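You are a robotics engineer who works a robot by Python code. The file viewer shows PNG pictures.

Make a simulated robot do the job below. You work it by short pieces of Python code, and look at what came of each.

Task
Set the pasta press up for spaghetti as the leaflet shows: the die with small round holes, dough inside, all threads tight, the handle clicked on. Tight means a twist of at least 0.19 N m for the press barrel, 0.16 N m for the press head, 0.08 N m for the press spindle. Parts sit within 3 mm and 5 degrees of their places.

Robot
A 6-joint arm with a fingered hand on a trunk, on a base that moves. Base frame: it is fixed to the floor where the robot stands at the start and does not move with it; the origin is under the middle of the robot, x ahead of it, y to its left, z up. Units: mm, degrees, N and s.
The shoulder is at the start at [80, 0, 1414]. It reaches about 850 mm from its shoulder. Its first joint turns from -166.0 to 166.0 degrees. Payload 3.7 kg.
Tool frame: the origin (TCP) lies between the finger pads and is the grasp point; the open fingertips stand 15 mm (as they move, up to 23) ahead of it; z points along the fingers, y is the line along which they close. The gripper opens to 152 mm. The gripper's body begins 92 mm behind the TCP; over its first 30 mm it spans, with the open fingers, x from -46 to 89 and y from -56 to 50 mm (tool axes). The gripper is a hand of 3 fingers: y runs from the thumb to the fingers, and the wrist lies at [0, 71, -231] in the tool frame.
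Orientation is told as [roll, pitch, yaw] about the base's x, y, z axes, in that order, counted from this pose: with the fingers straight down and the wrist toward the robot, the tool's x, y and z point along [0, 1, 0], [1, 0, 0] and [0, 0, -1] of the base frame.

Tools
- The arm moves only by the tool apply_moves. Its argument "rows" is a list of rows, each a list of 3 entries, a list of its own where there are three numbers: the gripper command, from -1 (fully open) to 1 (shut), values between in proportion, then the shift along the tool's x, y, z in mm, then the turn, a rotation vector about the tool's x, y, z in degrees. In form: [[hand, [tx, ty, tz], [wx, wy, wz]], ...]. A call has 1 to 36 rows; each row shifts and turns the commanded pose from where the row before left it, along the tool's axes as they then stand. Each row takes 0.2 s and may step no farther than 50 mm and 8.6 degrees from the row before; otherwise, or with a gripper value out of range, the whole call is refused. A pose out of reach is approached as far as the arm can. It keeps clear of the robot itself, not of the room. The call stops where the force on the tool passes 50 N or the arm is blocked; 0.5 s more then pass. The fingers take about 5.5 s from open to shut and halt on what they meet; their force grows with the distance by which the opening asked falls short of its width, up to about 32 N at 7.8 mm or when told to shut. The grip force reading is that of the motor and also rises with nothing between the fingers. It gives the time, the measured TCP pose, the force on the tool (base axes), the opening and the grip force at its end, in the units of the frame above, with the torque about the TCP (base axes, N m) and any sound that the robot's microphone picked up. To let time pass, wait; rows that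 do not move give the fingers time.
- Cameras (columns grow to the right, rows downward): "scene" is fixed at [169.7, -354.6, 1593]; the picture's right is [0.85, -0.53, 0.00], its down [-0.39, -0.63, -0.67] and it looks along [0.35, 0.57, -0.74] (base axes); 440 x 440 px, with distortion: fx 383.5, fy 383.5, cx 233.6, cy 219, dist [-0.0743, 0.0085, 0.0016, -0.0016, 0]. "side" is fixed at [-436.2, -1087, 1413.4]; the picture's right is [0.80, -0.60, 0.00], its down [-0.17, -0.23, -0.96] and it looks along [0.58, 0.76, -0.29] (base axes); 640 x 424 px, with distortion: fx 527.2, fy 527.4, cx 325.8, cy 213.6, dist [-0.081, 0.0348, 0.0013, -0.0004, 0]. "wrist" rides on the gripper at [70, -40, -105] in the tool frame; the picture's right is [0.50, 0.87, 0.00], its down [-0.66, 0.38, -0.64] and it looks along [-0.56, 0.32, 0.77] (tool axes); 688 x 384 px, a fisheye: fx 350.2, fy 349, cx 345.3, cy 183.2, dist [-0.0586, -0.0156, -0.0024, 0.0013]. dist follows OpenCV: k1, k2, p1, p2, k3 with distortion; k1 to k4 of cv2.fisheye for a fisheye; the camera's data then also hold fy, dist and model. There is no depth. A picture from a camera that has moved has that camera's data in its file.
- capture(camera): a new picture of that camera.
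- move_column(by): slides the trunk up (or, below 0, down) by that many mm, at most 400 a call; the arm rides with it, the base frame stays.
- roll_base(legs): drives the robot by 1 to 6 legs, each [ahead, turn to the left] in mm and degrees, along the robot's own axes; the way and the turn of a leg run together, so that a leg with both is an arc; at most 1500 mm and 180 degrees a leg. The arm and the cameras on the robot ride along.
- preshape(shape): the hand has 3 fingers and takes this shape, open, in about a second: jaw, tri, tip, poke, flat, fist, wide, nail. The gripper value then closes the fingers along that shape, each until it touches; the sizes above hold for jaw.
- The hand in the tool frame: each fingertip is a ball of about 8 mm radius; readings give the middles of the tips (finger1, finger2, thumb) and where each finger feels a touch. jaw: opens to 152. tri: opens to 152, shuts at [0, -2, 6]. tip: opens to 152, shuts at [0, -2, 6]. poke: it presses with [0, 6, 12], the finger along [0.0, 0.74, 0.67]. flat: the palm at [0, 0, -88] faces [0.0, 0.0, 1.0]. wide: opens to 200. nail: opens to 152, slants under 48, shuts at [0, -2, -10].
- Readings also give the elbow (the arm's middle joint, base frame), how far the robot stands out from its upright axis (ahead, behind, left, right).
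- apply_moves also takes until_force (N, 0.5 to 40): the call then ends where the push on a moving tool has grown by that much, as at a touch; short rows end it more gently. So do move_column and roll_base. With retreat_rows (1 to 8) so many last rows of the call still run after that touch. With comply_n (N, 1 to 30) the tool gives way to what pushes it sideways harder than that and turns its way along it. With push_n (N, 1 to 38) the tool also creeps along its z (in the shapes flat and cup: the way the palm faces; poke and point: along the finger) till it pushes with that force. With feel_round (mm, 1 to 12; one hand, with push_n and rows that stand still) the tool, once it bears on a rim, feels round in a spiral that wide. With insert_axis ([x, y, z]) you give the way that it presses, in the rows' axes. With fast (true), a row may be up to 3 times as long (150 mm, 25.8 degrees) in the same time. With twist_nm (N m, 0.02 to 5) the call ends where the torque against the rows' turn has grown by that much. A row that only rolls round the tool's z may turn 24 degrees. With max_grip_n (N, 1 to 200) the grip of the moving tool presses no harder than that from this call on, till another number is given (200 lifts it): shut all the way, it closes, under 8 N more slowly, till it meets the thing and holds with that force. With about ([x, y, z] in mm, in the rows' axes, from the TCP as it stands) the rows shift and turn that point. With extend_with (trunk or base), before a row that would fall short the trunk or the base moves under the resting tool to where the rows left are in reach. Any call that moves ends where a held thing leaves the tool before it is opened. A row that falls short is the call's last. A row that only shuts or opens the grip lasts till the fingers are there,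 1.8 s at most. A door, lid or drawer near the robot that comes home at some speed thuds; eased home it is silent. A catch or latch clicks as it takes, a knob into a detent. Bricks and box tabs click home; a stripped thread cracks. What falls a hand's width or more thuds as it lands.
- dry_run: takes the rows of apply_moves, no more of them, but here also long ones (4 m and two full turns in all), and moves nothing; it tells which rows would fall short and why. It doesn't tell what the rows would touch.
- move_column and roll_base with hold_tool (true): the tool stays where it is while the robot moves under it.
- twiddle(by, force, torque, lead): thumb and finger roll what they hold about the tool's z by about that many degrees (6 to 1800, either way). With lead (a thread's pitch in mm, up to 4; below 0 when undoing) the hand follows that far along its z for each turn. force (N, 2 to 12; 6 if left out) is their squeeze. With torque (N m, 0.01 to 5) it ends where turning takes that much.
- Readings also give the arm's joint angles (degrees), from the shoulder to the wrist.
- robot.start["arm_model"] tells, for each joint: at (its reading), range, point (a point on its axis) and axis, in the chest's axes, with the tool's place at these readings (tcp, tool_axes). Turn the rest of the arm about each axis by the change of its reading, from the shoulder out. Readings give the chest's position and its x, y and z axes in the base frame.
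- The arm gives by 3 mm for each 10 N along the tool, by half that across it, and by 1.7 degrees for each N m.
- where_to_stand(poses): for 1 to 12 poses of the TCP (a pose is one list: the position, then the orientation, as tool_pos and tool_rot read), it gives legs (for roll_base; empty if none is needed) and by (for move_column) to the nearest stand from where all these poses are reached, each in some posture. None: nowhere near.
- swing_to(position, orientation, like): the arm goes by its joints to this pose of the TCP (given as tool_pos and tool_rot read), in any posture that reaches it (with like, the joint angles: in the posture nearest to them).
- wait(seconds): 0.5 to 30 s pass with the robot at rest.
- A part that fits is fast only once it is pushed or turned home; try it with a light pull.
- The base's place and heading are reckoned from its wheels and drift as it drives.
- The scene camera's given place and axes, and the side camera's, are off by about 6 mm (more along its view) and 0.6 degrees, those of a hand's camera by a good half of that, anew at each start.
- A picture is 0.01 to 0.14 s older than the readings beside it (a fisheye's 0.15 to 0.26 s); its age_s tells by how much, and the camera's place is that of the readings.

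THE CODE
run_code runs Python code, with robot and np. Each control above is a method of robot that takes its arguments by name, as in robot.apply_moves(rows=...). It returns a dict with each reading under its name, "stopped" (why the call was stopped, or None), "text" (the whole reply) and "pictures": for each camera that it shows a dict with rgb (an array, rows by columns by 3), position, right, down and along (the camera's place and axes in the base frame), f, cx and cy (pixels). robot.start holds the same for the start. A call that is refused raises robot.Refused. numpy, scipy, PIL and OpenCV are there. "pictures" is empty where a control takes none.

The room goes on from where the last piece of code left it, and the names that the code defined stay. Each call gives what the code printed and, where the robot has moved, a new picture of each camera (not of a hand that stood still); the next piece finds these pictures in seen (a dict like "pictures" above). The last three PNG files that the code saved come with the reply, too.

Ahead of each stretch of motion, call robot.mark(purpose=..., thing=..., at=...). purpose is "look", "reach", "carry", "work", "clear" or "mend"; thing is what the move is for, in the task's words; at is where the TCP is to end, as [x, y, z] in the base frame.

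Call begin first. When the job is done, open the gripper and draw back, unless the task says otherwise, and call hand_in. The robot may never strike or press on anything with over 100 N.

Request:
begin()

```text
The code runs in /workdir/runs/start0.
clock: 0.0
tool_pos: [342.5, 492.1, 1055.8]
tool_rot: [0.0, 0.0, 0.0]
ft_force: [-0.4, -0.3, 0.1]
ft_torque: [-0.01, 0.01, -0.03]
finger_gap: 151.8
finger_force: 0.0
shape: jaw
fingertips: [[73.5, 42.4, 5.6], [-73.5, 42.4, 5.9], [-0.2, -84.5, 6.1]]
joint angles: [-56.0, 73.3, 0.0, 10.3, 33.6, -105.8, 58.9]
elbow: [266.6, 278.2, 1348.8]
trunk travel left (down, up): [-774.0, 66.0]
robot x, y, heading: [3.0, -0.1, -0.1]
stands out: [473.0, 268.0, 588.0, 304.0]
chest position: [-0.2, 1.3, 1415.1]
chest axes: [[1.0, 0.0, 0.0], [0.0, 1.0, -0.0002], [0.0, 0.0002, 1.0]]
at 0 s; pictures: scene, wrist, side
```

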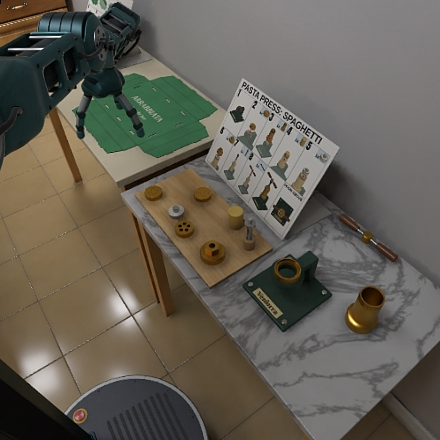

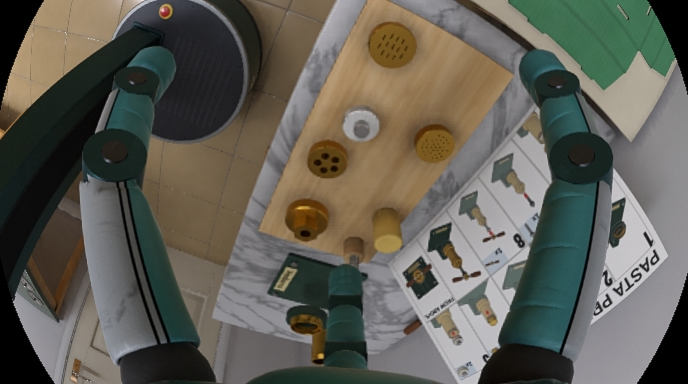

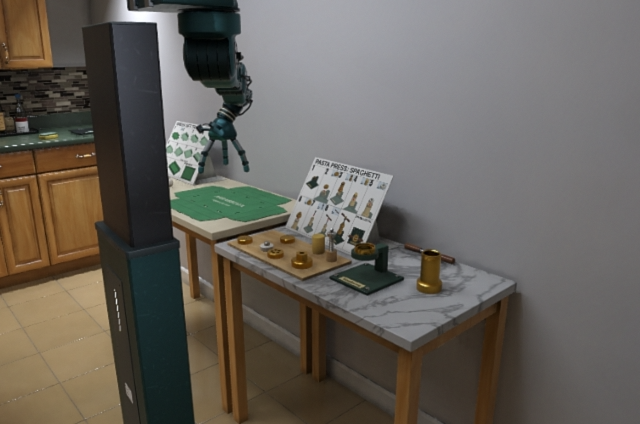

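```python
import cv2, json
from PIL import Image
print(robot.start.keys())
for k,v in robot.start.items():
    if k not in('pictures',): print(k, v)
for c,p in robot.start['pictures'].items():
    print(c,{k:(v if k!='rgb' else v.shape) for k,v in p.items()})
def crop(p,box,s,name):
    im=p['rgb'] if isinstance(p,dict) else p
    x0,y0,x1,y1=box
    o=cv2.resize(np.ascontiguousarray(im[y0:y1,x0:x1]),None,fx=s,fy=s,interpolation=cv2.INTER_CUBIC)
    Image.fromarray(o.astype(np.uint8)).save(name)
P0=robot.start['pictures']
crop(P0['scene'],(195,70,350,250),6,'a.png')
crop(P0['scene'],(120,150,420,350),4,'b.png')
crop(P0['side'],(210,140,530,320),4,'c.png')
```

```text
dict_keys(['stopped', 'text', 'clock', 'tool_pos', 'tool_rot', 'ft_force', 'ft_torque', 'finger_gap', 'finger_force', 'shape', 'fingertips', 'joint angles', 'elbow', 'trunk travel left (down, up)', 'robot x, y, heading', 'stands out', 'chest position', 'chest axes', 'pictures', 'arm_model'])
stopped None
text clock: 0.0
tool_pos: [342.5, 492.1, 1055.8]
tool_rot: [0.0, 0.0, 0.0]
ft_force: [-0.4, -0.3, 0.1]
ft_torque: [-0.01, 0.01, -0.03]
finger_gap: 151.8
finger_force: 0.0
shape: jaw
fingertips: [[73.5, 42.4, 5.6], [-73.5, 42.4, 5.9], [-0.2, -84.5, 6.1]]
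joint angles: [-56.0, 73.3, 0.0, 10.3, 33.6, -105.8, 58.9]
elbow: [266.6, 278.2, 1348.8]
trunk travel left (down, up): [-774.0, 66.0]
robot x, y, heading: [3.0, -0.1, -0.1]
stands out: [473.0, 268.0, 588.0, 304.0]
chest position: [-0.2, 1.3, 1415.1]
chest axes: [[1.0, 0.0, 0.0], [0.0, 1.0, -0.0002], [0.0, 0.0002, 1.0]]
clock 0.0
tool_pos [342.5, 492.1, 1055.8]
tool_rot [0.0, 0.0, 0.0]
ft_force [-0.4, -0.3, 0.1]
ft_torque [-0.01, 0.01, -0.03]
finger_gap 151.8
finger_force 0.0
shape jaw
fingertips [[73.5, 42.4, 5.6], [-73.5, 42.4, 5.9], [-0.2, -84.5, 6.1]]
joint angles [-56.0, 73.3, 0.0, 10.3, 33.6, -105.8, 58.9]
elbow [266.6, 278.2, 1348.8]
trunk travel left (down, up) [-774.0, 66.0]
robot x, y, heading [3.0, -0.1, -0.1]
stands out [473.0, 268.0, 588.0, 304.0]
chest position [-0.2, 1.3, 1415.1]
chest axes [[1.0, 0.0, 0.0], [0.0, 1.0, -0.0002], [0.0, 0.0002, 1.0]]
arm_model {'at': [-56.01, 73.34, 0.0, 10.33, 33.58, -105.79, 58.88], 'range': [[-164.0, 164.0], [-66.0, 124.0], [0.0, 0.0], [2.0, 147.0], [-164.0, 164.0], [-115.0, 55.0], [-172.0, 172.0]], 'point': [[80.0, -0.3, 98.3], [80.0, -0.3, 0.1], [134.8, 81.1, -29.3], [268.4, 279.2, -64.2], [312.8, 345.0, -108.2], [411.6, 491.7, -127.8], [366.7, 491.7, -181.5]], 'axis': [[0.0, 0.0002, -1.0], [0.8291, -0.5591, -0.0001], [0.0, 0.0, 0.0], [0.8291, -0.5591, -0.0001], [0.5556, 0.8241, -0.1102], [0.6566, -0.5163, -0.5498], [-0.6419, 0.0002, -0.7668]], 'slides': [False, False, False, False, False, False, False], 'tcp': [341.2, 491.7, -358.5], 'tool_axes': [[-0.0004, 1.0, 0.0005], [1.0, 0.0004, 0.0011], [0.0011, 0.0005, -1.0]]}
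scene {'position': array([ 169.7, -354.6, 1593. ]), 'right': array([ 0.8492, -0.5282,  0.    ]), 'down': array([-0.392 , -0.6302, -0.6702]), 'along': array([ 0.354 ,  0.5691, -0.7422]), 'f': 383.5, 'cx': 233.6, 'cy': 219.0, 'fy': 383.5, 'dist': array([-0.0743,  0.0085,  0.0016, -0.0016,  0.    ]), 'model': 'radial', 'age_s': 0.124, 'rgb': (440, 440, 3)}
wrist {'position': array([ 299.7,  563. , 1161.6]), 'right': array([8.664e-01, 4.992e-01, 4.000e-04]), 'down': array([ 0.3813, -0.6622,  0.6451]), 'along': array([ 0.3223, -0.5588, -0.7641]), 'f': 350.2, 'cx': 345.3, 'cy': 183.2, 'fy': 349.0, 'dist': array([-0.0586, -0.0156, -0.0024,  0.0013]), 'model': 'fisheye', 'age_s': 0.23, 'rgb': (384, 688, 3)}
side {'position': array([ -436.2, -1087. ,  1413.4]), 'right': array([ 0.7975, -0.6033,  0.    ]), 'down': array([-0.1723, -0.2279, -0.9583]), 'along': array([ 0.5781,  0.7643, -0.2857]), 'f': 527.2, 'cx': 325.8, 'cy': 213.6, 'fy': 527.4, 'dist': array([-0.081 ,  0.0348,  0.0013, -0.0004,  0.    ]), 'model': 'radial', 'age_s': 0.11, 'rgb': (424, 640, 3)}
at 0 s; pictures: a.png, b.png, c.png
```

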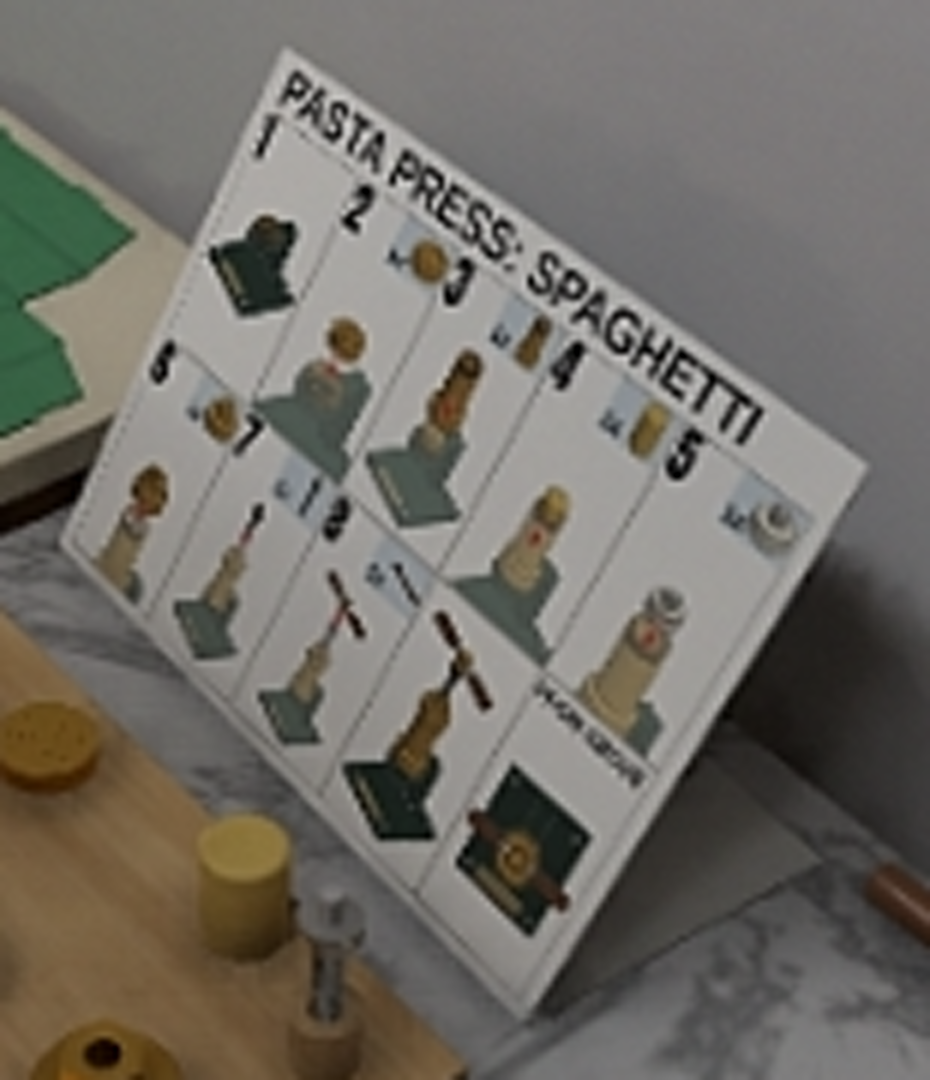

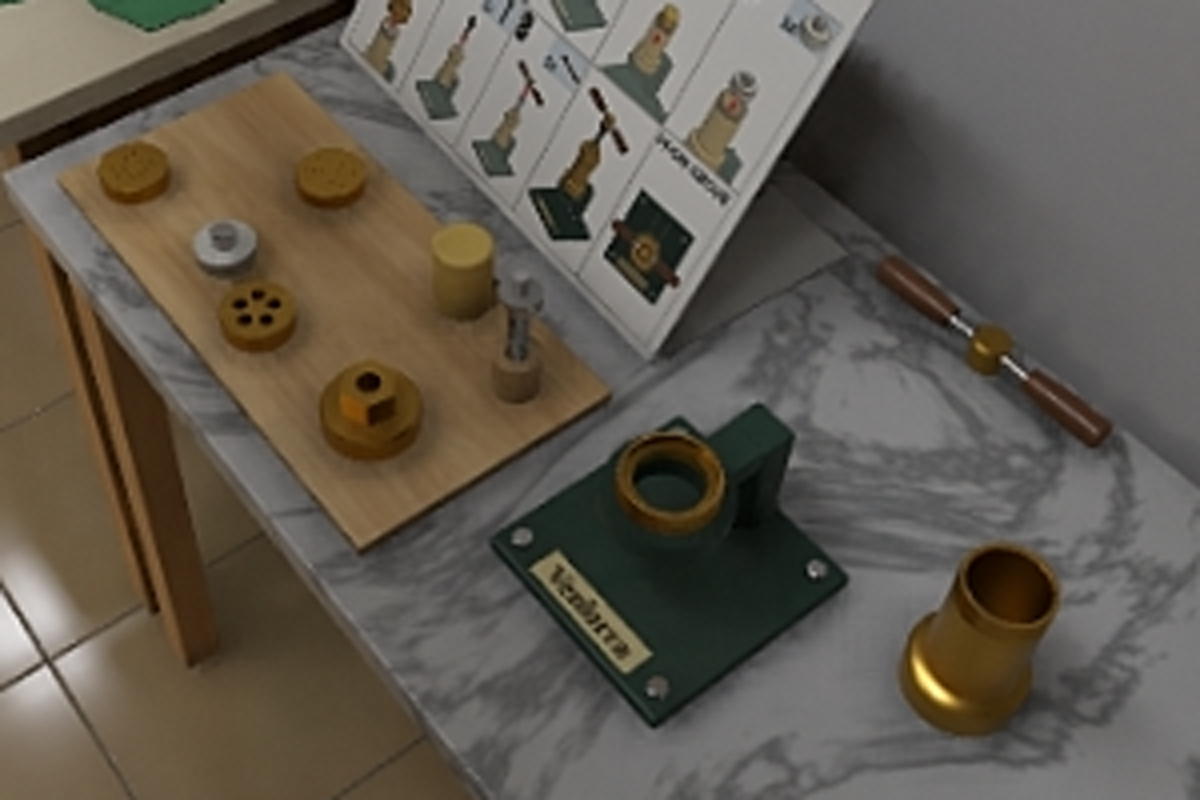

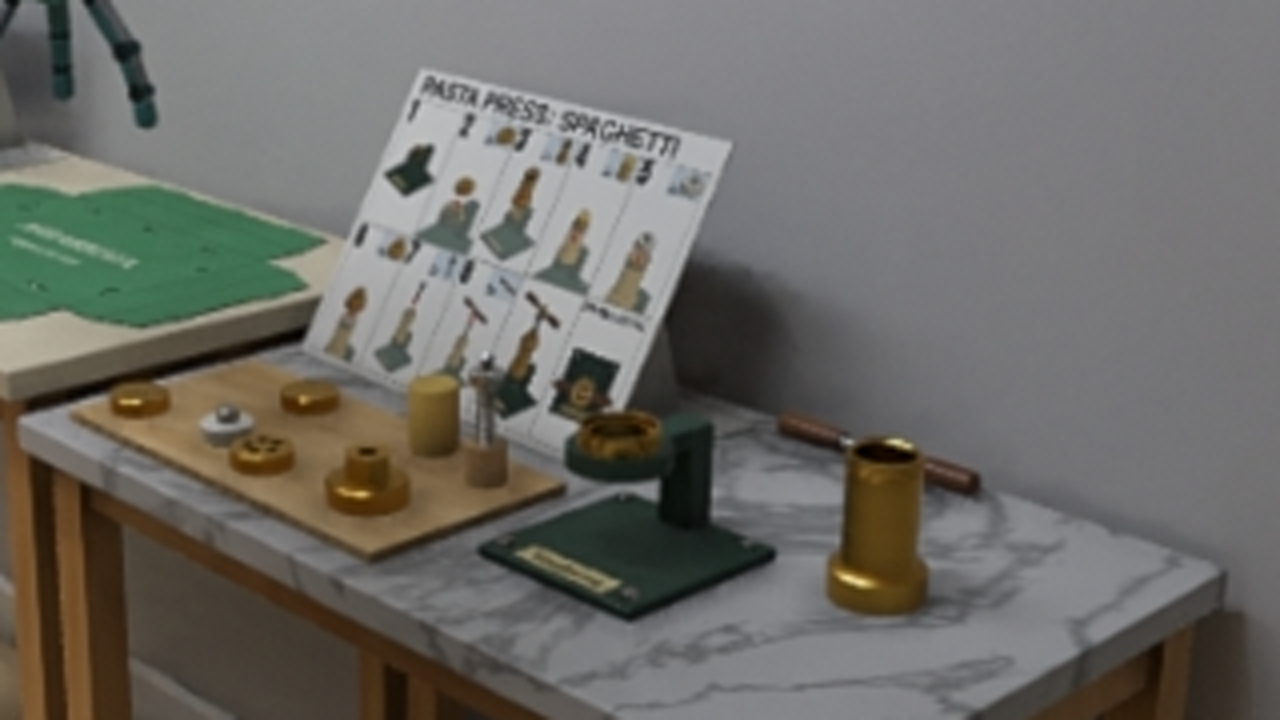

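```python
from scipy.spatial.transform import Rotation as Rot
from scipy.optimize import least_squares
def cap(cam,n=1):
    ims=[]
    for i in range(n):
        r=robot.capture(camera=cam); p=r['pictures'][cam]; ims.append(p['rgb'].astype(float))
    p=dict(p); p['rgb']=np.clip(np.mean(ims,0),0,255).astype(np.float32); p['r']={k:v for k,v in r.items() if k!='pictures'}
    return p
def Kmat(p): return np.array([[p['f'],0,p['cx']],[0,p.get('fy',p['f']),p['cy']],[0,0,1.]])
def Rcam(p):
    R=np.array([p['right'],p['down'],p['along']],float).T
    u,s,vt=np.linalg.svd(R); return u@vt
def ray(p,uv):
    uv=np.array(uv,float).reshape(-1,1,2)
    if p['model']=='fisheye': n=cv2.fisheye.undistortPoints(uv,Kmat(p),np.array(p['dist'],float))
    else: n=cv2.undistortPoints(uv,Kmat(p),np.array(p['dist'],float))
    n=n.reshape(-1,2); d=np.c_[n,np.ones(len(n))]@Rcam(p).T
    d/=np.linalg.norm(d,axis=1)[:,None]
    return d if len(d)>1 else d[0]
def proj(p,X):
    X=np.array(X,float).reshape(-1,3); c=(X-np.array(p['position']))@Rcam(p)
    if p['model']=='fisheye':
        r=np.hypot(c[:,0],c[:,1]); th=np.arctan2(r,c[:,2]); k=p['dist']
        td=th*(1+k[0]*th**2+k[1]*th**4+k[2]*th**6+k[3]*th**8)
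        s=td/np.maximum(r,1e-9)
        uv=np.c_[p['f']*c[:,0]*s+p['cx'],p['fy']*c[:,1]*s+p['cy']]
    else: uv=cv2.projectPoints(c.reshape(-1,1,3),np.zeros(3),np.zeros(3),Kmat(p),np.array(p['dist'],float))[0].reshape(-1,2)
    return uv if len(uv)>1 else uv[0]
def onz(p,uv,z):
    d=ray(p,uv); o=np.array(p['position'],float)
    if d.ndim==1: return o+d*(z-o[2])/d[2]
    return o+d*((z-o[2])/d[:,2])[:,None]
def tri(obs):
    A=np.zeros((3,3));b=np.zeros(3)
    for p,uv in obs:
        d=ray(p,uv);M=np.eye(3)-np.outer(d,d);A+=M;b+=M@np.array(p['position'],float)
    X=np.linalg.solve(A,b)
    return X,[np.round(proj(p,X)-uv,1) for p,uv in obs]
def crop(p,box,s,name,grid=0,pts=None,gain=1.0,gamma=1.0):
    im=p['rgb'] if isinstance(p,dict) else p
    x0,y0,x1,y1=[int(v) for v in box]
    x0=max(x0,0);y0=max(y0,0)
    o=cv2.resize(np.ascontiguousarray(im[y0:y1,x0:x1]).astype(np.float32),None,fx=s,fy=s,interpolation=cv2.INTER_CUBIC)
    o=np.ascontiguousarray(np.clip(255*(np.clip(o*gain,0,255)/255)**gamma,0,255).astype(np.uint8))
    if grid:
        for x in range((x0//grid+1)*grid,x1,grid):
            X=int((x-x0+.5)*s); cv2.line(o,(X,0),(X,8),(255,255,0),1); cv2.putText(o,str(x),(X-12,20),0,0.4,(255,255,0),1)
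            for y in range((y0//grid+1)*grid,y1,grid):
                cv2.circle(o,(X,int((y-y0+.5)*s)),1,(0,255,255),-1)
        for y in range((y0//grid+1)*grid,y1,grid):
            Y=int((y-y0+.5)*s); cv2.line(o,(0,Y),(8,Y),(255,255,0),1); cv2.putText(o,str(y),(10,Y+4),0,0.4,(255,255,0),1)
    if pts is not None:
        for u,v in np.array(pts).reshape(-1,2):
            if np.isfinite(u) and abs(u)<5000 and abs(v)<5000: cv2.circle(o,(int((u-x0+.5)*s),int((v-y0+.5)*s)),1,(255,0,255),-1)
    if name: Image.fromarray(o).save(name)
    return o
S0=cap('scene',8);D0=cap('side',8);W0=cap('wrist',8)
print(S0['r'])
crop(S0,(130,160,290,300),8,'a.png',10,gamma=0.8)
crop(D0,(220,215,400,300),8,'b.png',10,gamma=0.8)
crop(W0,(240,0,540,384),3.5,'c.png',20,gamma=0.8)
```

```text
{'stopped': None, 'text': 'taken', 'taken': ''}
at 0 s; pictures: a.png, b.png, c.png
```

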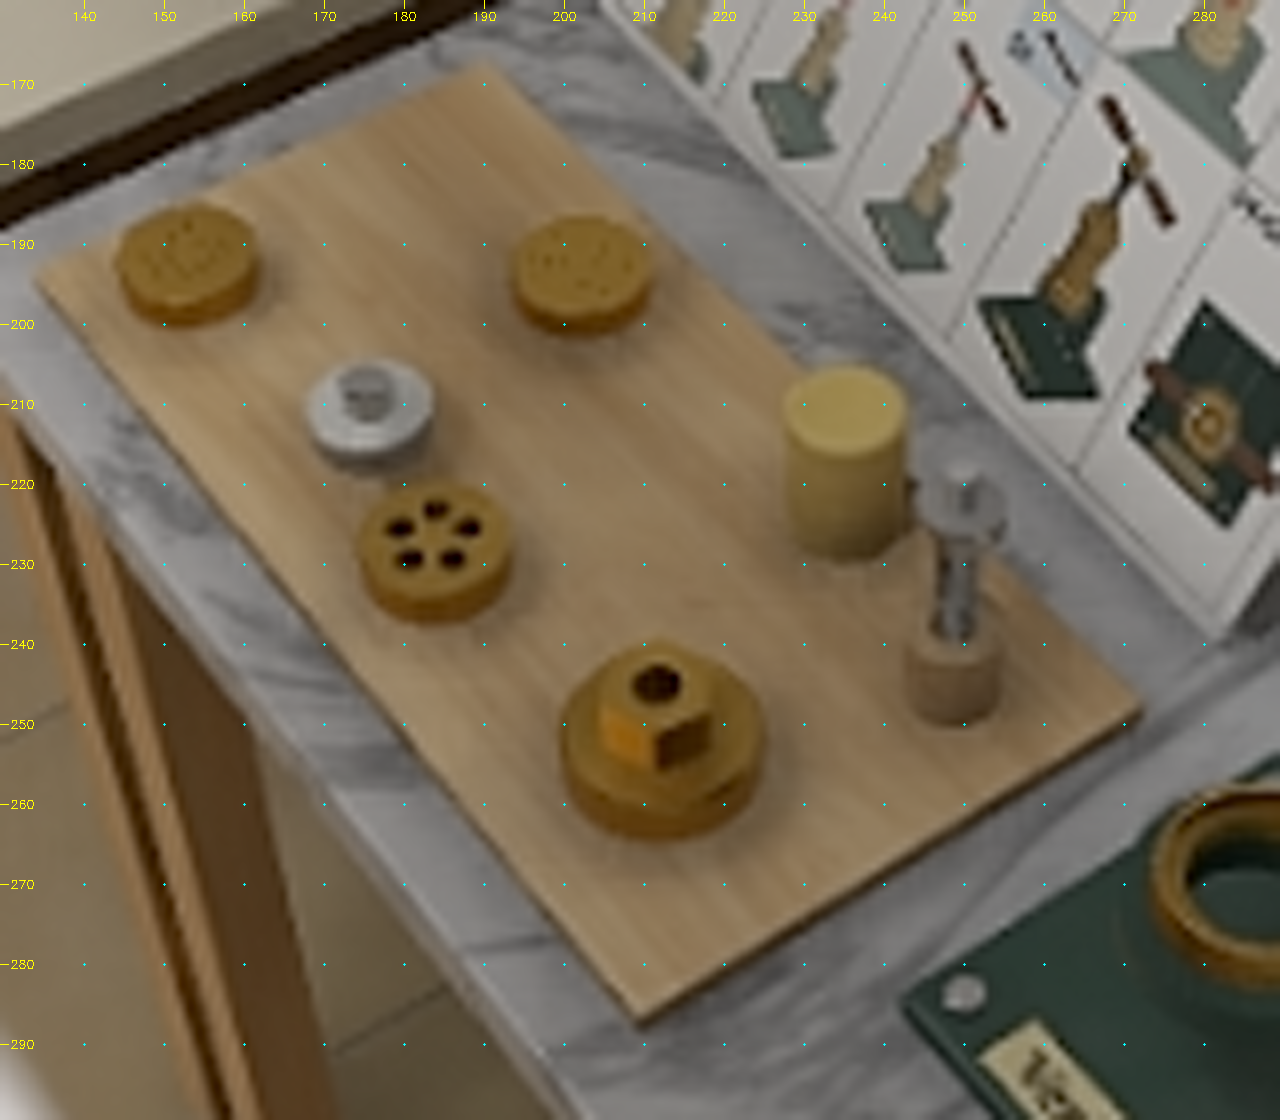

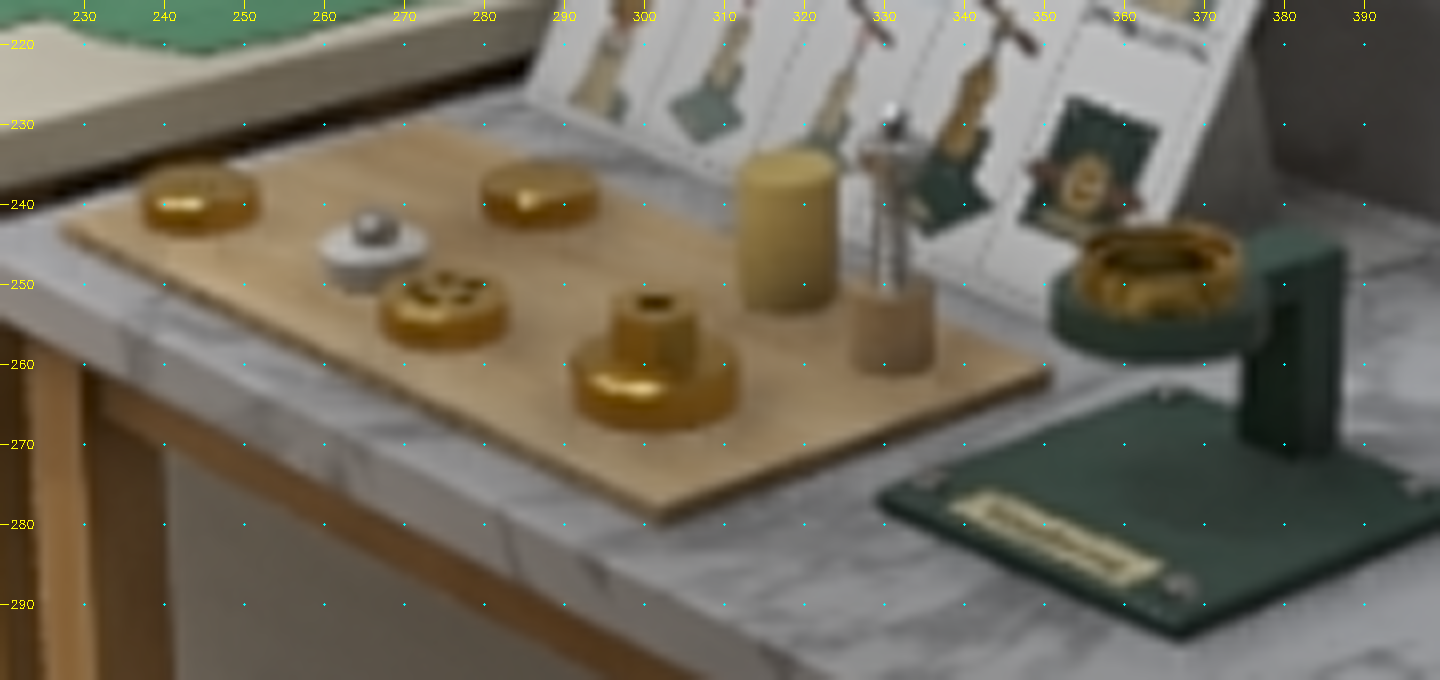

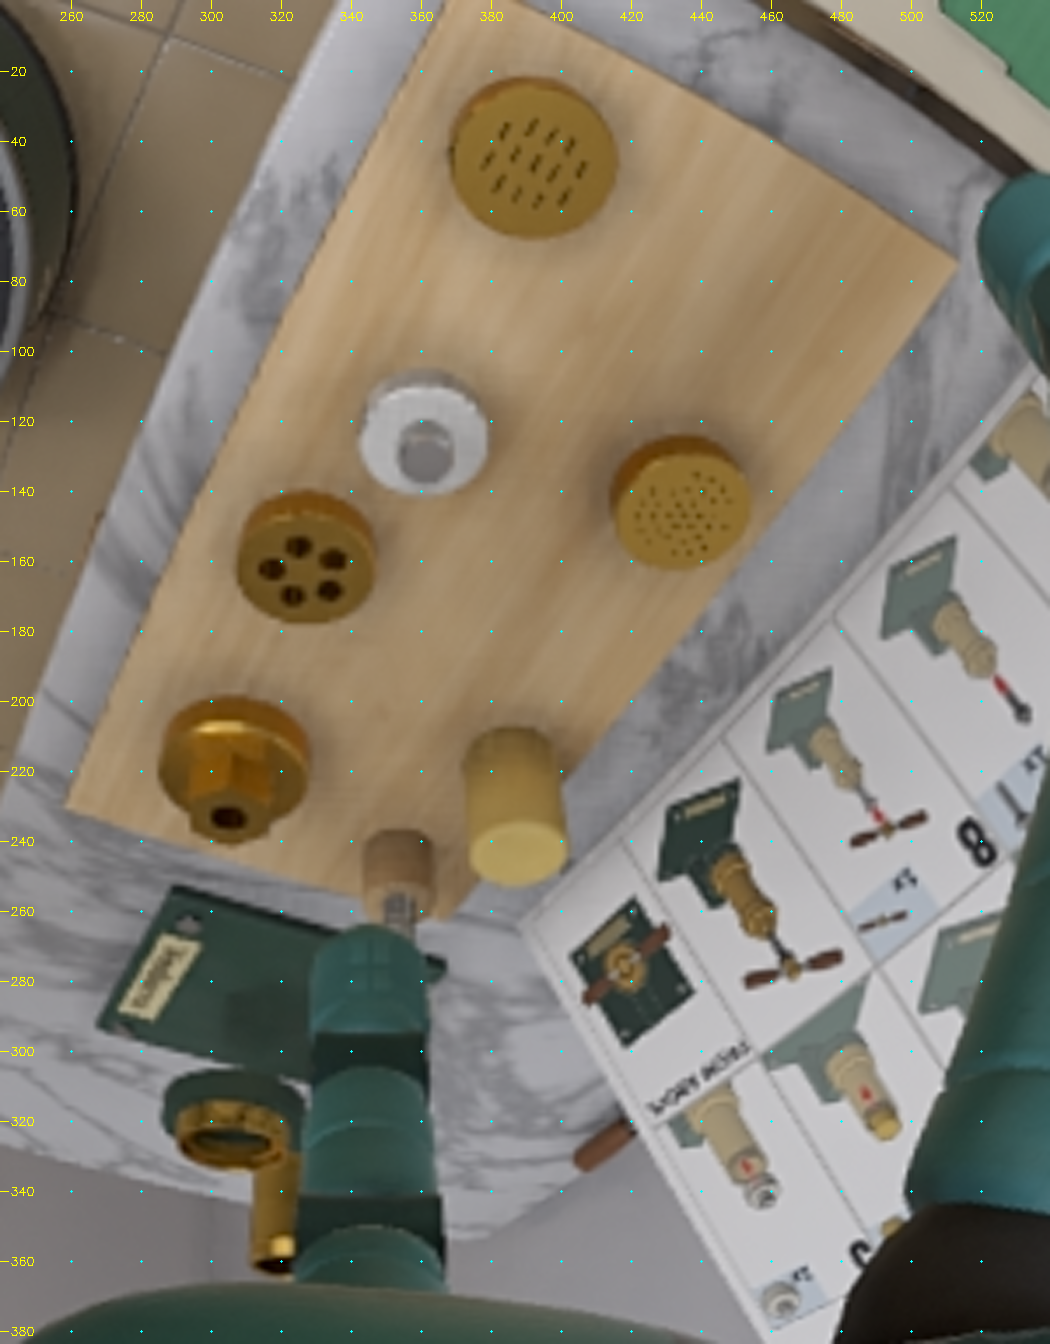

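```python
crop(S0,(235,205,405,345),8,'a.png',10,gamma=0.7)
crop(D0,(320,225,470,305),9,'b.png',10,gamma=0.7)
# rectify leaflet
def rect(p,quad,name,W=1400,H=1000):
    src=np.float32(quad);M=cv2.getPerspectiveTransform(src,np.float32([[0,0],[W,0],[W,H],[0,H]]))
    o=cv2.warpPerspective(p['rgb'],M,(W,H),flags=cv2.INTER_CUBIC);Image.fromarray(np.clip(o*1.3,0,255).astype(np.uint8)).save(name)
rect(S0,[(242,77),(339.5,146.5),(282,239.5),(204.5,160)],'c.png')
pts={'boardNR':[(S0,(209.5,286.8)),(D0,(302.3,278.3)),(W0,(258,230))],
'boardFR':[(S0,(272,247.8)),(D0,(351,260.3)),(W0,(367,263))],
'boardFL':[(S0,(189.7,167)),(D0,(271,229.5)),(W0,(513.5,74.5))],
'boardNL':[(S0,(133.5,194.5)),(D0,(226.7,243))],
'dieS':[(S0,(202.3,192.3)),(D0,(287,237)),(W0,(434.6,145.3))],
'dieL':[(S0,(153,191)),(D0,(244.5,237.7)),(W0,(392.5,45.5))],
'die5':[(S0,(183.7,226.5)),(D0,(275,251)),(W0,(327,162.6))],
'head':[(S0,(211.5,245)),(D0,(301.3,252.3)),(W0,(304.7,233))],
'dough':[(S0,(235.2,210.7)),(D0,(318,235.4)),(W0,(387.3,243.3))],
'piston':[(S0,(175.2,208)),(D0,(266.3,241.5)),(W0,(361,130.3))],
}
for k,o in pts.items(): print(k,*tri(o))
```

```text
boardNR [387.61757244 114.94723463 775.10338   ] [array([-1.3, -0.7]), array([0.8, 0.7]), array([0.1, 0.8])]
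boardFR [592.13042375 132.98296186 777.04391184] [array([-0.9, -1.3]), array([0.7, 1. ]), array([-0.7,  0.6])]
boardFL [551.16666981 546.59750821 782.01941719] [array([-2.7, -1.2]), array([2.6, 0.6]), array([-1.3, -0.9])]
boardNL [347.91599013 522.45535556 778.765683  ] [array([-2. , -0.6]), array([1.6, 0.6])]
dieS [525.02966248 405.85955055 794.40300273] [array([-2., -1.]), array([1.1, 1.2]), array([0.5, 1.9])]
dieL [401.17828967 489.48634543 795.23444174] [array([-2. , -1.1]), array([1.4, 1. ]), array([-0.1,  0.9])]
die5 [416.57538018 312.11143176 795.14924856] [array([-1.7, -1.1]), array([1.1, 1. ]), array([-0.1,  1.1])]
head [441.54526494 196.84342797 819.70987132] [array([-1.5, -1. ]), array([0.8, 1.1]), array([0.1, 1.3])]
dough [548.71618115 253.92627916 837.18401328] [array([-1.4, -1.1]), array([0.8, 1.3]), array([0.1, 1.7])]
piston [425.32417607 381.36731611 805.28529222] [array([-1.7, -1.6]), array([1.2, 1.4]), array([-0.6,  1.4])]
at 0 s; pictures: a.png, b.png, c.png
```

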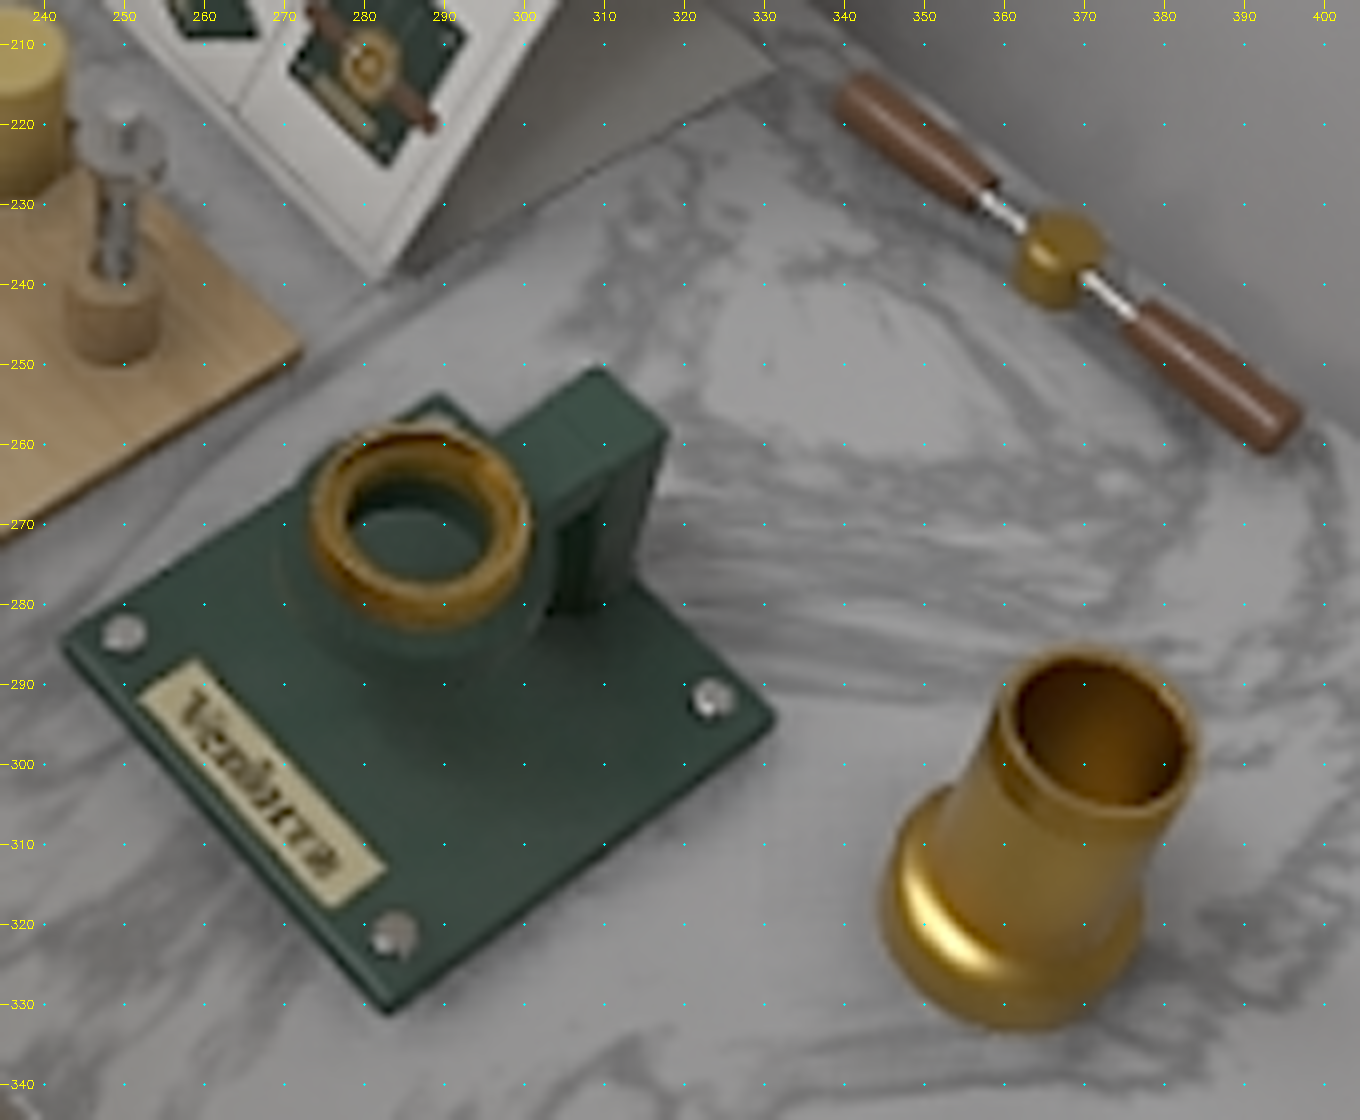

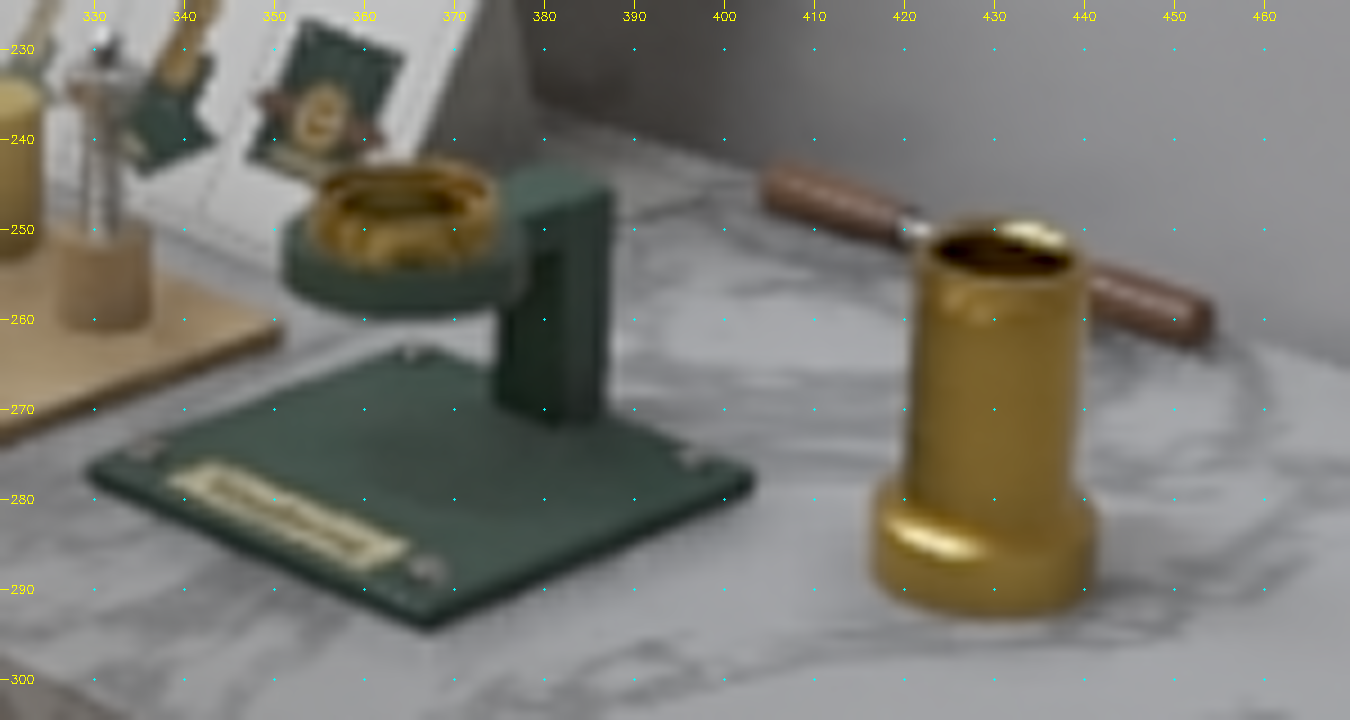

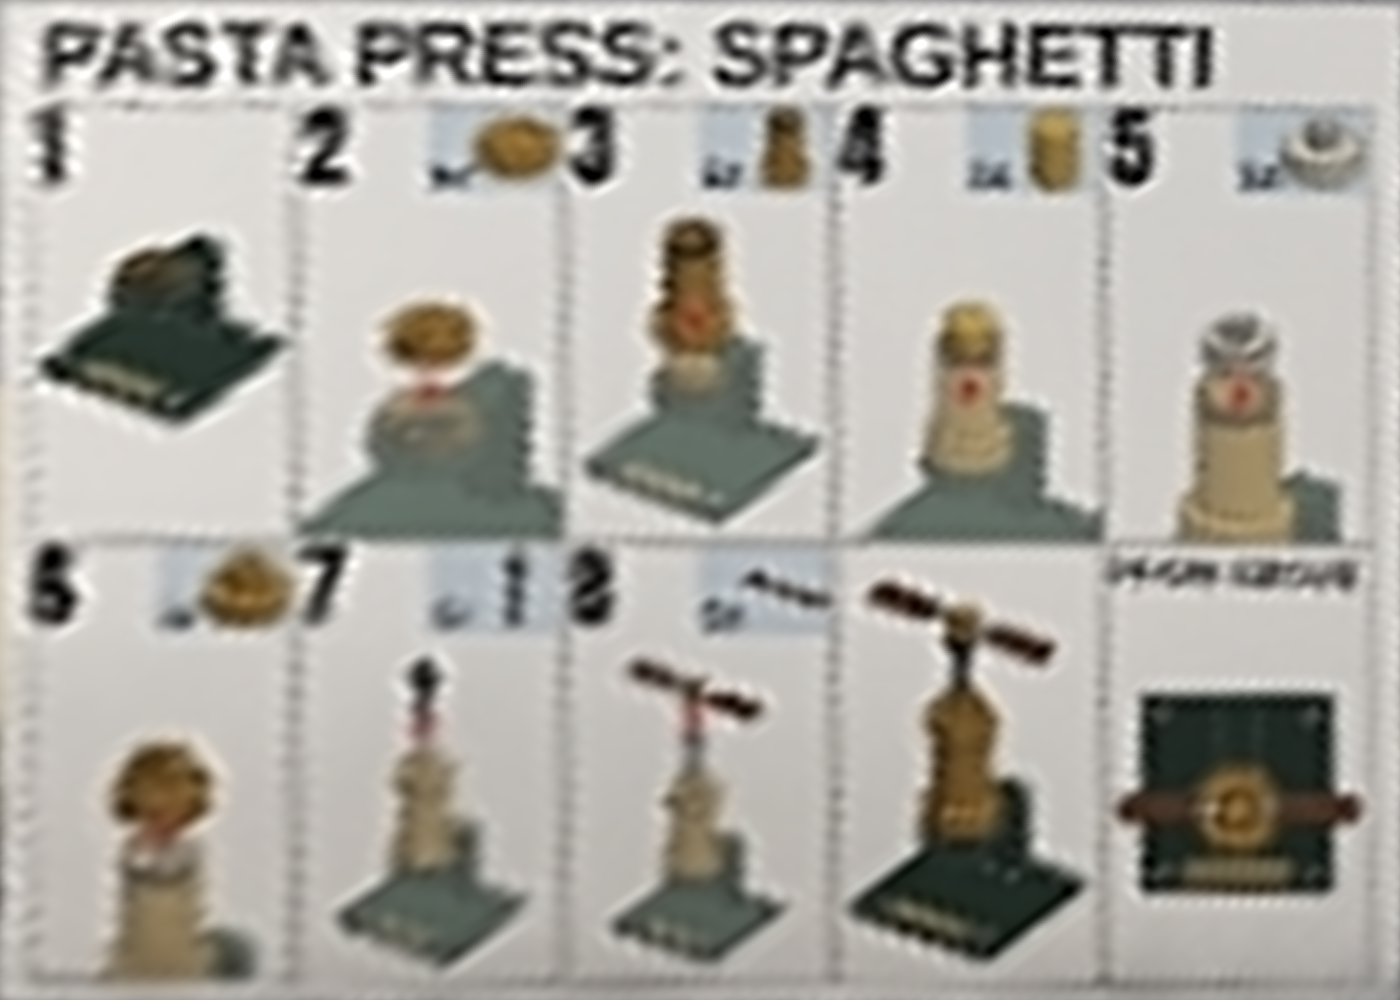

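```python
np.set_printoptions(precision=2,suppress=True,linewidth=160)
pts.update({'ring':[(S0,(287.2,268.3)),(D0,(364.5,246.3)),(W0,(305.5,326))],
'scrNL':[(S0,(250,283.6)),(D0,(335.3,274.2)),(W0,(293.5,263.7))],
'scrNR':[(S0,(283.8,321)),(D0,(367,287.6))],
'scrFR':[(S0,(323.5,291.5)),(D0,(396.6,275))],
'barrelTop':[(S0,(371.7,296)),(D0,(430.8,252.6))],
'hL':[(S0,(340.7,215.7)),(D0,(405.5,245))],
'hR':[(S0,(395,258.5)),(D0,(453,260.5))],
'spTop':[(S0,(250,219.3)),(D0,(331,228.3))],
'leafTL':[(S0,(242,77.3)),(D0,(314.5,156.7))],
'leafTR':[(S0,(339.5,146.7)),(D0,(393,175.3))],
'leafBL':[(S0,(204.5,160)),(D0,(285,226.5))],
'postA':[(S0,(309.3,250.2)),(D0,(381.5,243))],
'postB':[(S0,(318.3,258.3)),(D0,(387.7,245.5))],
})
for k,o in pts.items(): print(k,*tri(o))
print(tri([(S0,(281.5,239.5)),(W0,(387,263.5))]))
AM=robot.start['arm_model']
def fk(q,chest=np.array([0,0,1415.]),full=False):
    R=np.eye(3);t=np.zeros(3);P=[]
    for i in range(7):
        a=np.array(AM['axis'][i]);pt=np.array(AM['point'][i])
        P.append(R@pt+t+chest)
        if np.linalg.norm(a)<.5: continue
        Ri=Rot.from_rotvec(a/np.linalg.norm(a)*np.radians(q[i]-AM['at'][i])).as_matrix()
        t=t+R@(pt-Ri@pt);R=R@Ri
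    o=(R@np.array(AM['tcp'])+t+chest,R@np.array(AM['tool_axes']).T)
    return o+(np.array(P),) if full else o
R0=np.array([[0,1,0],[1,0,0],[0,0,-1.]]).T
def rpy2R(r): return Rot.from_euler('xyz',r,degrees=True).as_matrix()@R0
def R2rpy(R): return Rot.from_matrix(R@R0.T).as_euler('xyz',degrees=True)
idx=[0,1,3,4,5,6];rg=np.array(AM['range'])
def ik(p,R,q0,chest):
    def f(x):
        q=np.zeros(7);q[idx]=x;pp,RR=fk(q,chest)
        return np.r_[pp-p,200*Rot.from_matrix(RR@R.T).as_rotvec()]
    x0=np.clip(np.array(q0,float)[idx],rg[idx,0]+.01,rg[idx,1]-.01)
    s=least_squares(f,x0,bounds=(rg[idx,0],rg[idx,1]),max_nfev=60)
    q=np.zeros(7);q[idx]=s.x;return q,np.linalg.norm(s.fun)
print(fk(robot.start['joint angles'],full=True))
crop(S0,(0,0,440,440),2.5,'a.png',gamma=0.7)
crop(D0,(0,0,640,424),2,'b.png',gamma=0.7)
crop(W0,(0,0,688,384),2,'c.png',gamma=0.8)
```

```text
boardNR [387.62 114.95 775.1 ] [array([-1.3, -0.7]), array([0.8, 0.7]), array([0.1, 0.8])]
boardFR [592.13 132.98 777.04] [array([-0.9, -1.3]), array([0.7, 1. ]), array([-0.7,  0.6])]
boardFL [551.17 546.6  782.02] [array([-2.7, -1.2]), array([2.6, 0.6]), array([-1.3, -0.9])]
boardNL [347.92 522.46 778.77] [array([-2. , -0.6]), array([1.6, 0.6])]
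dieS [525.03 405.86 794.4 ] [array([-2., -1.]), array([1.1, 1.2]), array([0.5, 1.9])]
dieL [401.18 489.49 795.23] [array([-2. , -1.1]), array([1.4, 1. ]), array([-0.1,  0.9])]
die5 [416.58 312.11 795.15] [array([-1.7, -1.1]), array([1.1, 1. ]), array([-0.1,  1.1])]
head [441.55 196.84 819.71] [array([-1.5, -1. ]), array([0.8, 1.1]), array([0.1, 1.3])]
dough [548.72 253.93 837.18] [array([-1.4, -1.1]), array([0.8, 1.3]), array([0.1, 1.7])]
piston [425.32 381.37 805.29] [array([-1.7, -1.6]), array([1.2, 1.4]), array([-0.6,  1.4])]
ring [535.33   7.44 873.58] [array([-1.2, -0.6]), array([0.2, 1.4]), array([0.6, 2. ])]
scrNL [475.82  66.92 781.41] [array([-1.4, -0.8]), array([0.8, 0.9]), array([0., 1.])]
scrNR [485.49 -63.98 785.32] [array([-0.4, -0. ]), array([ 0.3, -0. ])]
scrFR [613.4  -53.2  787.17] [array([-0.5, -0. ]), array([ 0.4, -0.1])]
barrelTop [ 642.68 -153.87  882.28] [array([0., 0.]), array([-0.,  0.])]
hL [818.07 111.03 790.16] [array([-0.7,  0. ]), array([ 0.6, -0.1])]
hR [840.32 -78.86 787.03] [array([-0.2,  0. ]), array([ 0.2, -0. ])]
spTop [534.31 162.44 893.14] [array([-1.5, -0.2]), array([1.2, 0.1])]
leafTL [ 747.94  539.85 1041.99] [array([-2.2, -0.4]), array([1.7, 0.2])]
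leafTR [ 768.82  135.2  1038.44] [array([-0.8,  0. ]), array([ 0.5, -0.1])]
leafBL [608.49 544.65 784.43] [array([-1.8, -0.4]), array([1.6, 0.3])]
postA [616.64  21.97 866.51] [array([-0., -0.]), array([ 0., -0.])]
postB [617.69  -7.02 866.8 ] [array([-0.8, -0. ]), array([ 0.6, -0.1])]
(array([634.05, 142.18, 768.62]), [array([-0.2,  0.3]), array([0.4, 0.3])])
(array([ 340.97,  491.3 , 1056.03]), array([[-0.,  1.,  0.],
       [ 1.,  0., -0.],
       [-0.,  0., -1.]]), array([[  80.  ,   -0.3 , 1513.3 ],
       [  80.  ,   -0.3 , 1415.1 ],
       [ 134.8 ,   81.07, 1385.63],
       [ 268.42,  279.13, 1350.56],
       [ 312.8 ,  344.88, 1306.47],
       [ 411.62,  491.54, 1286.65],
       [ 366.66,  491.5 , 1233.  ]]))
at 0 s; pictures: a.png, b.png, c.png
```

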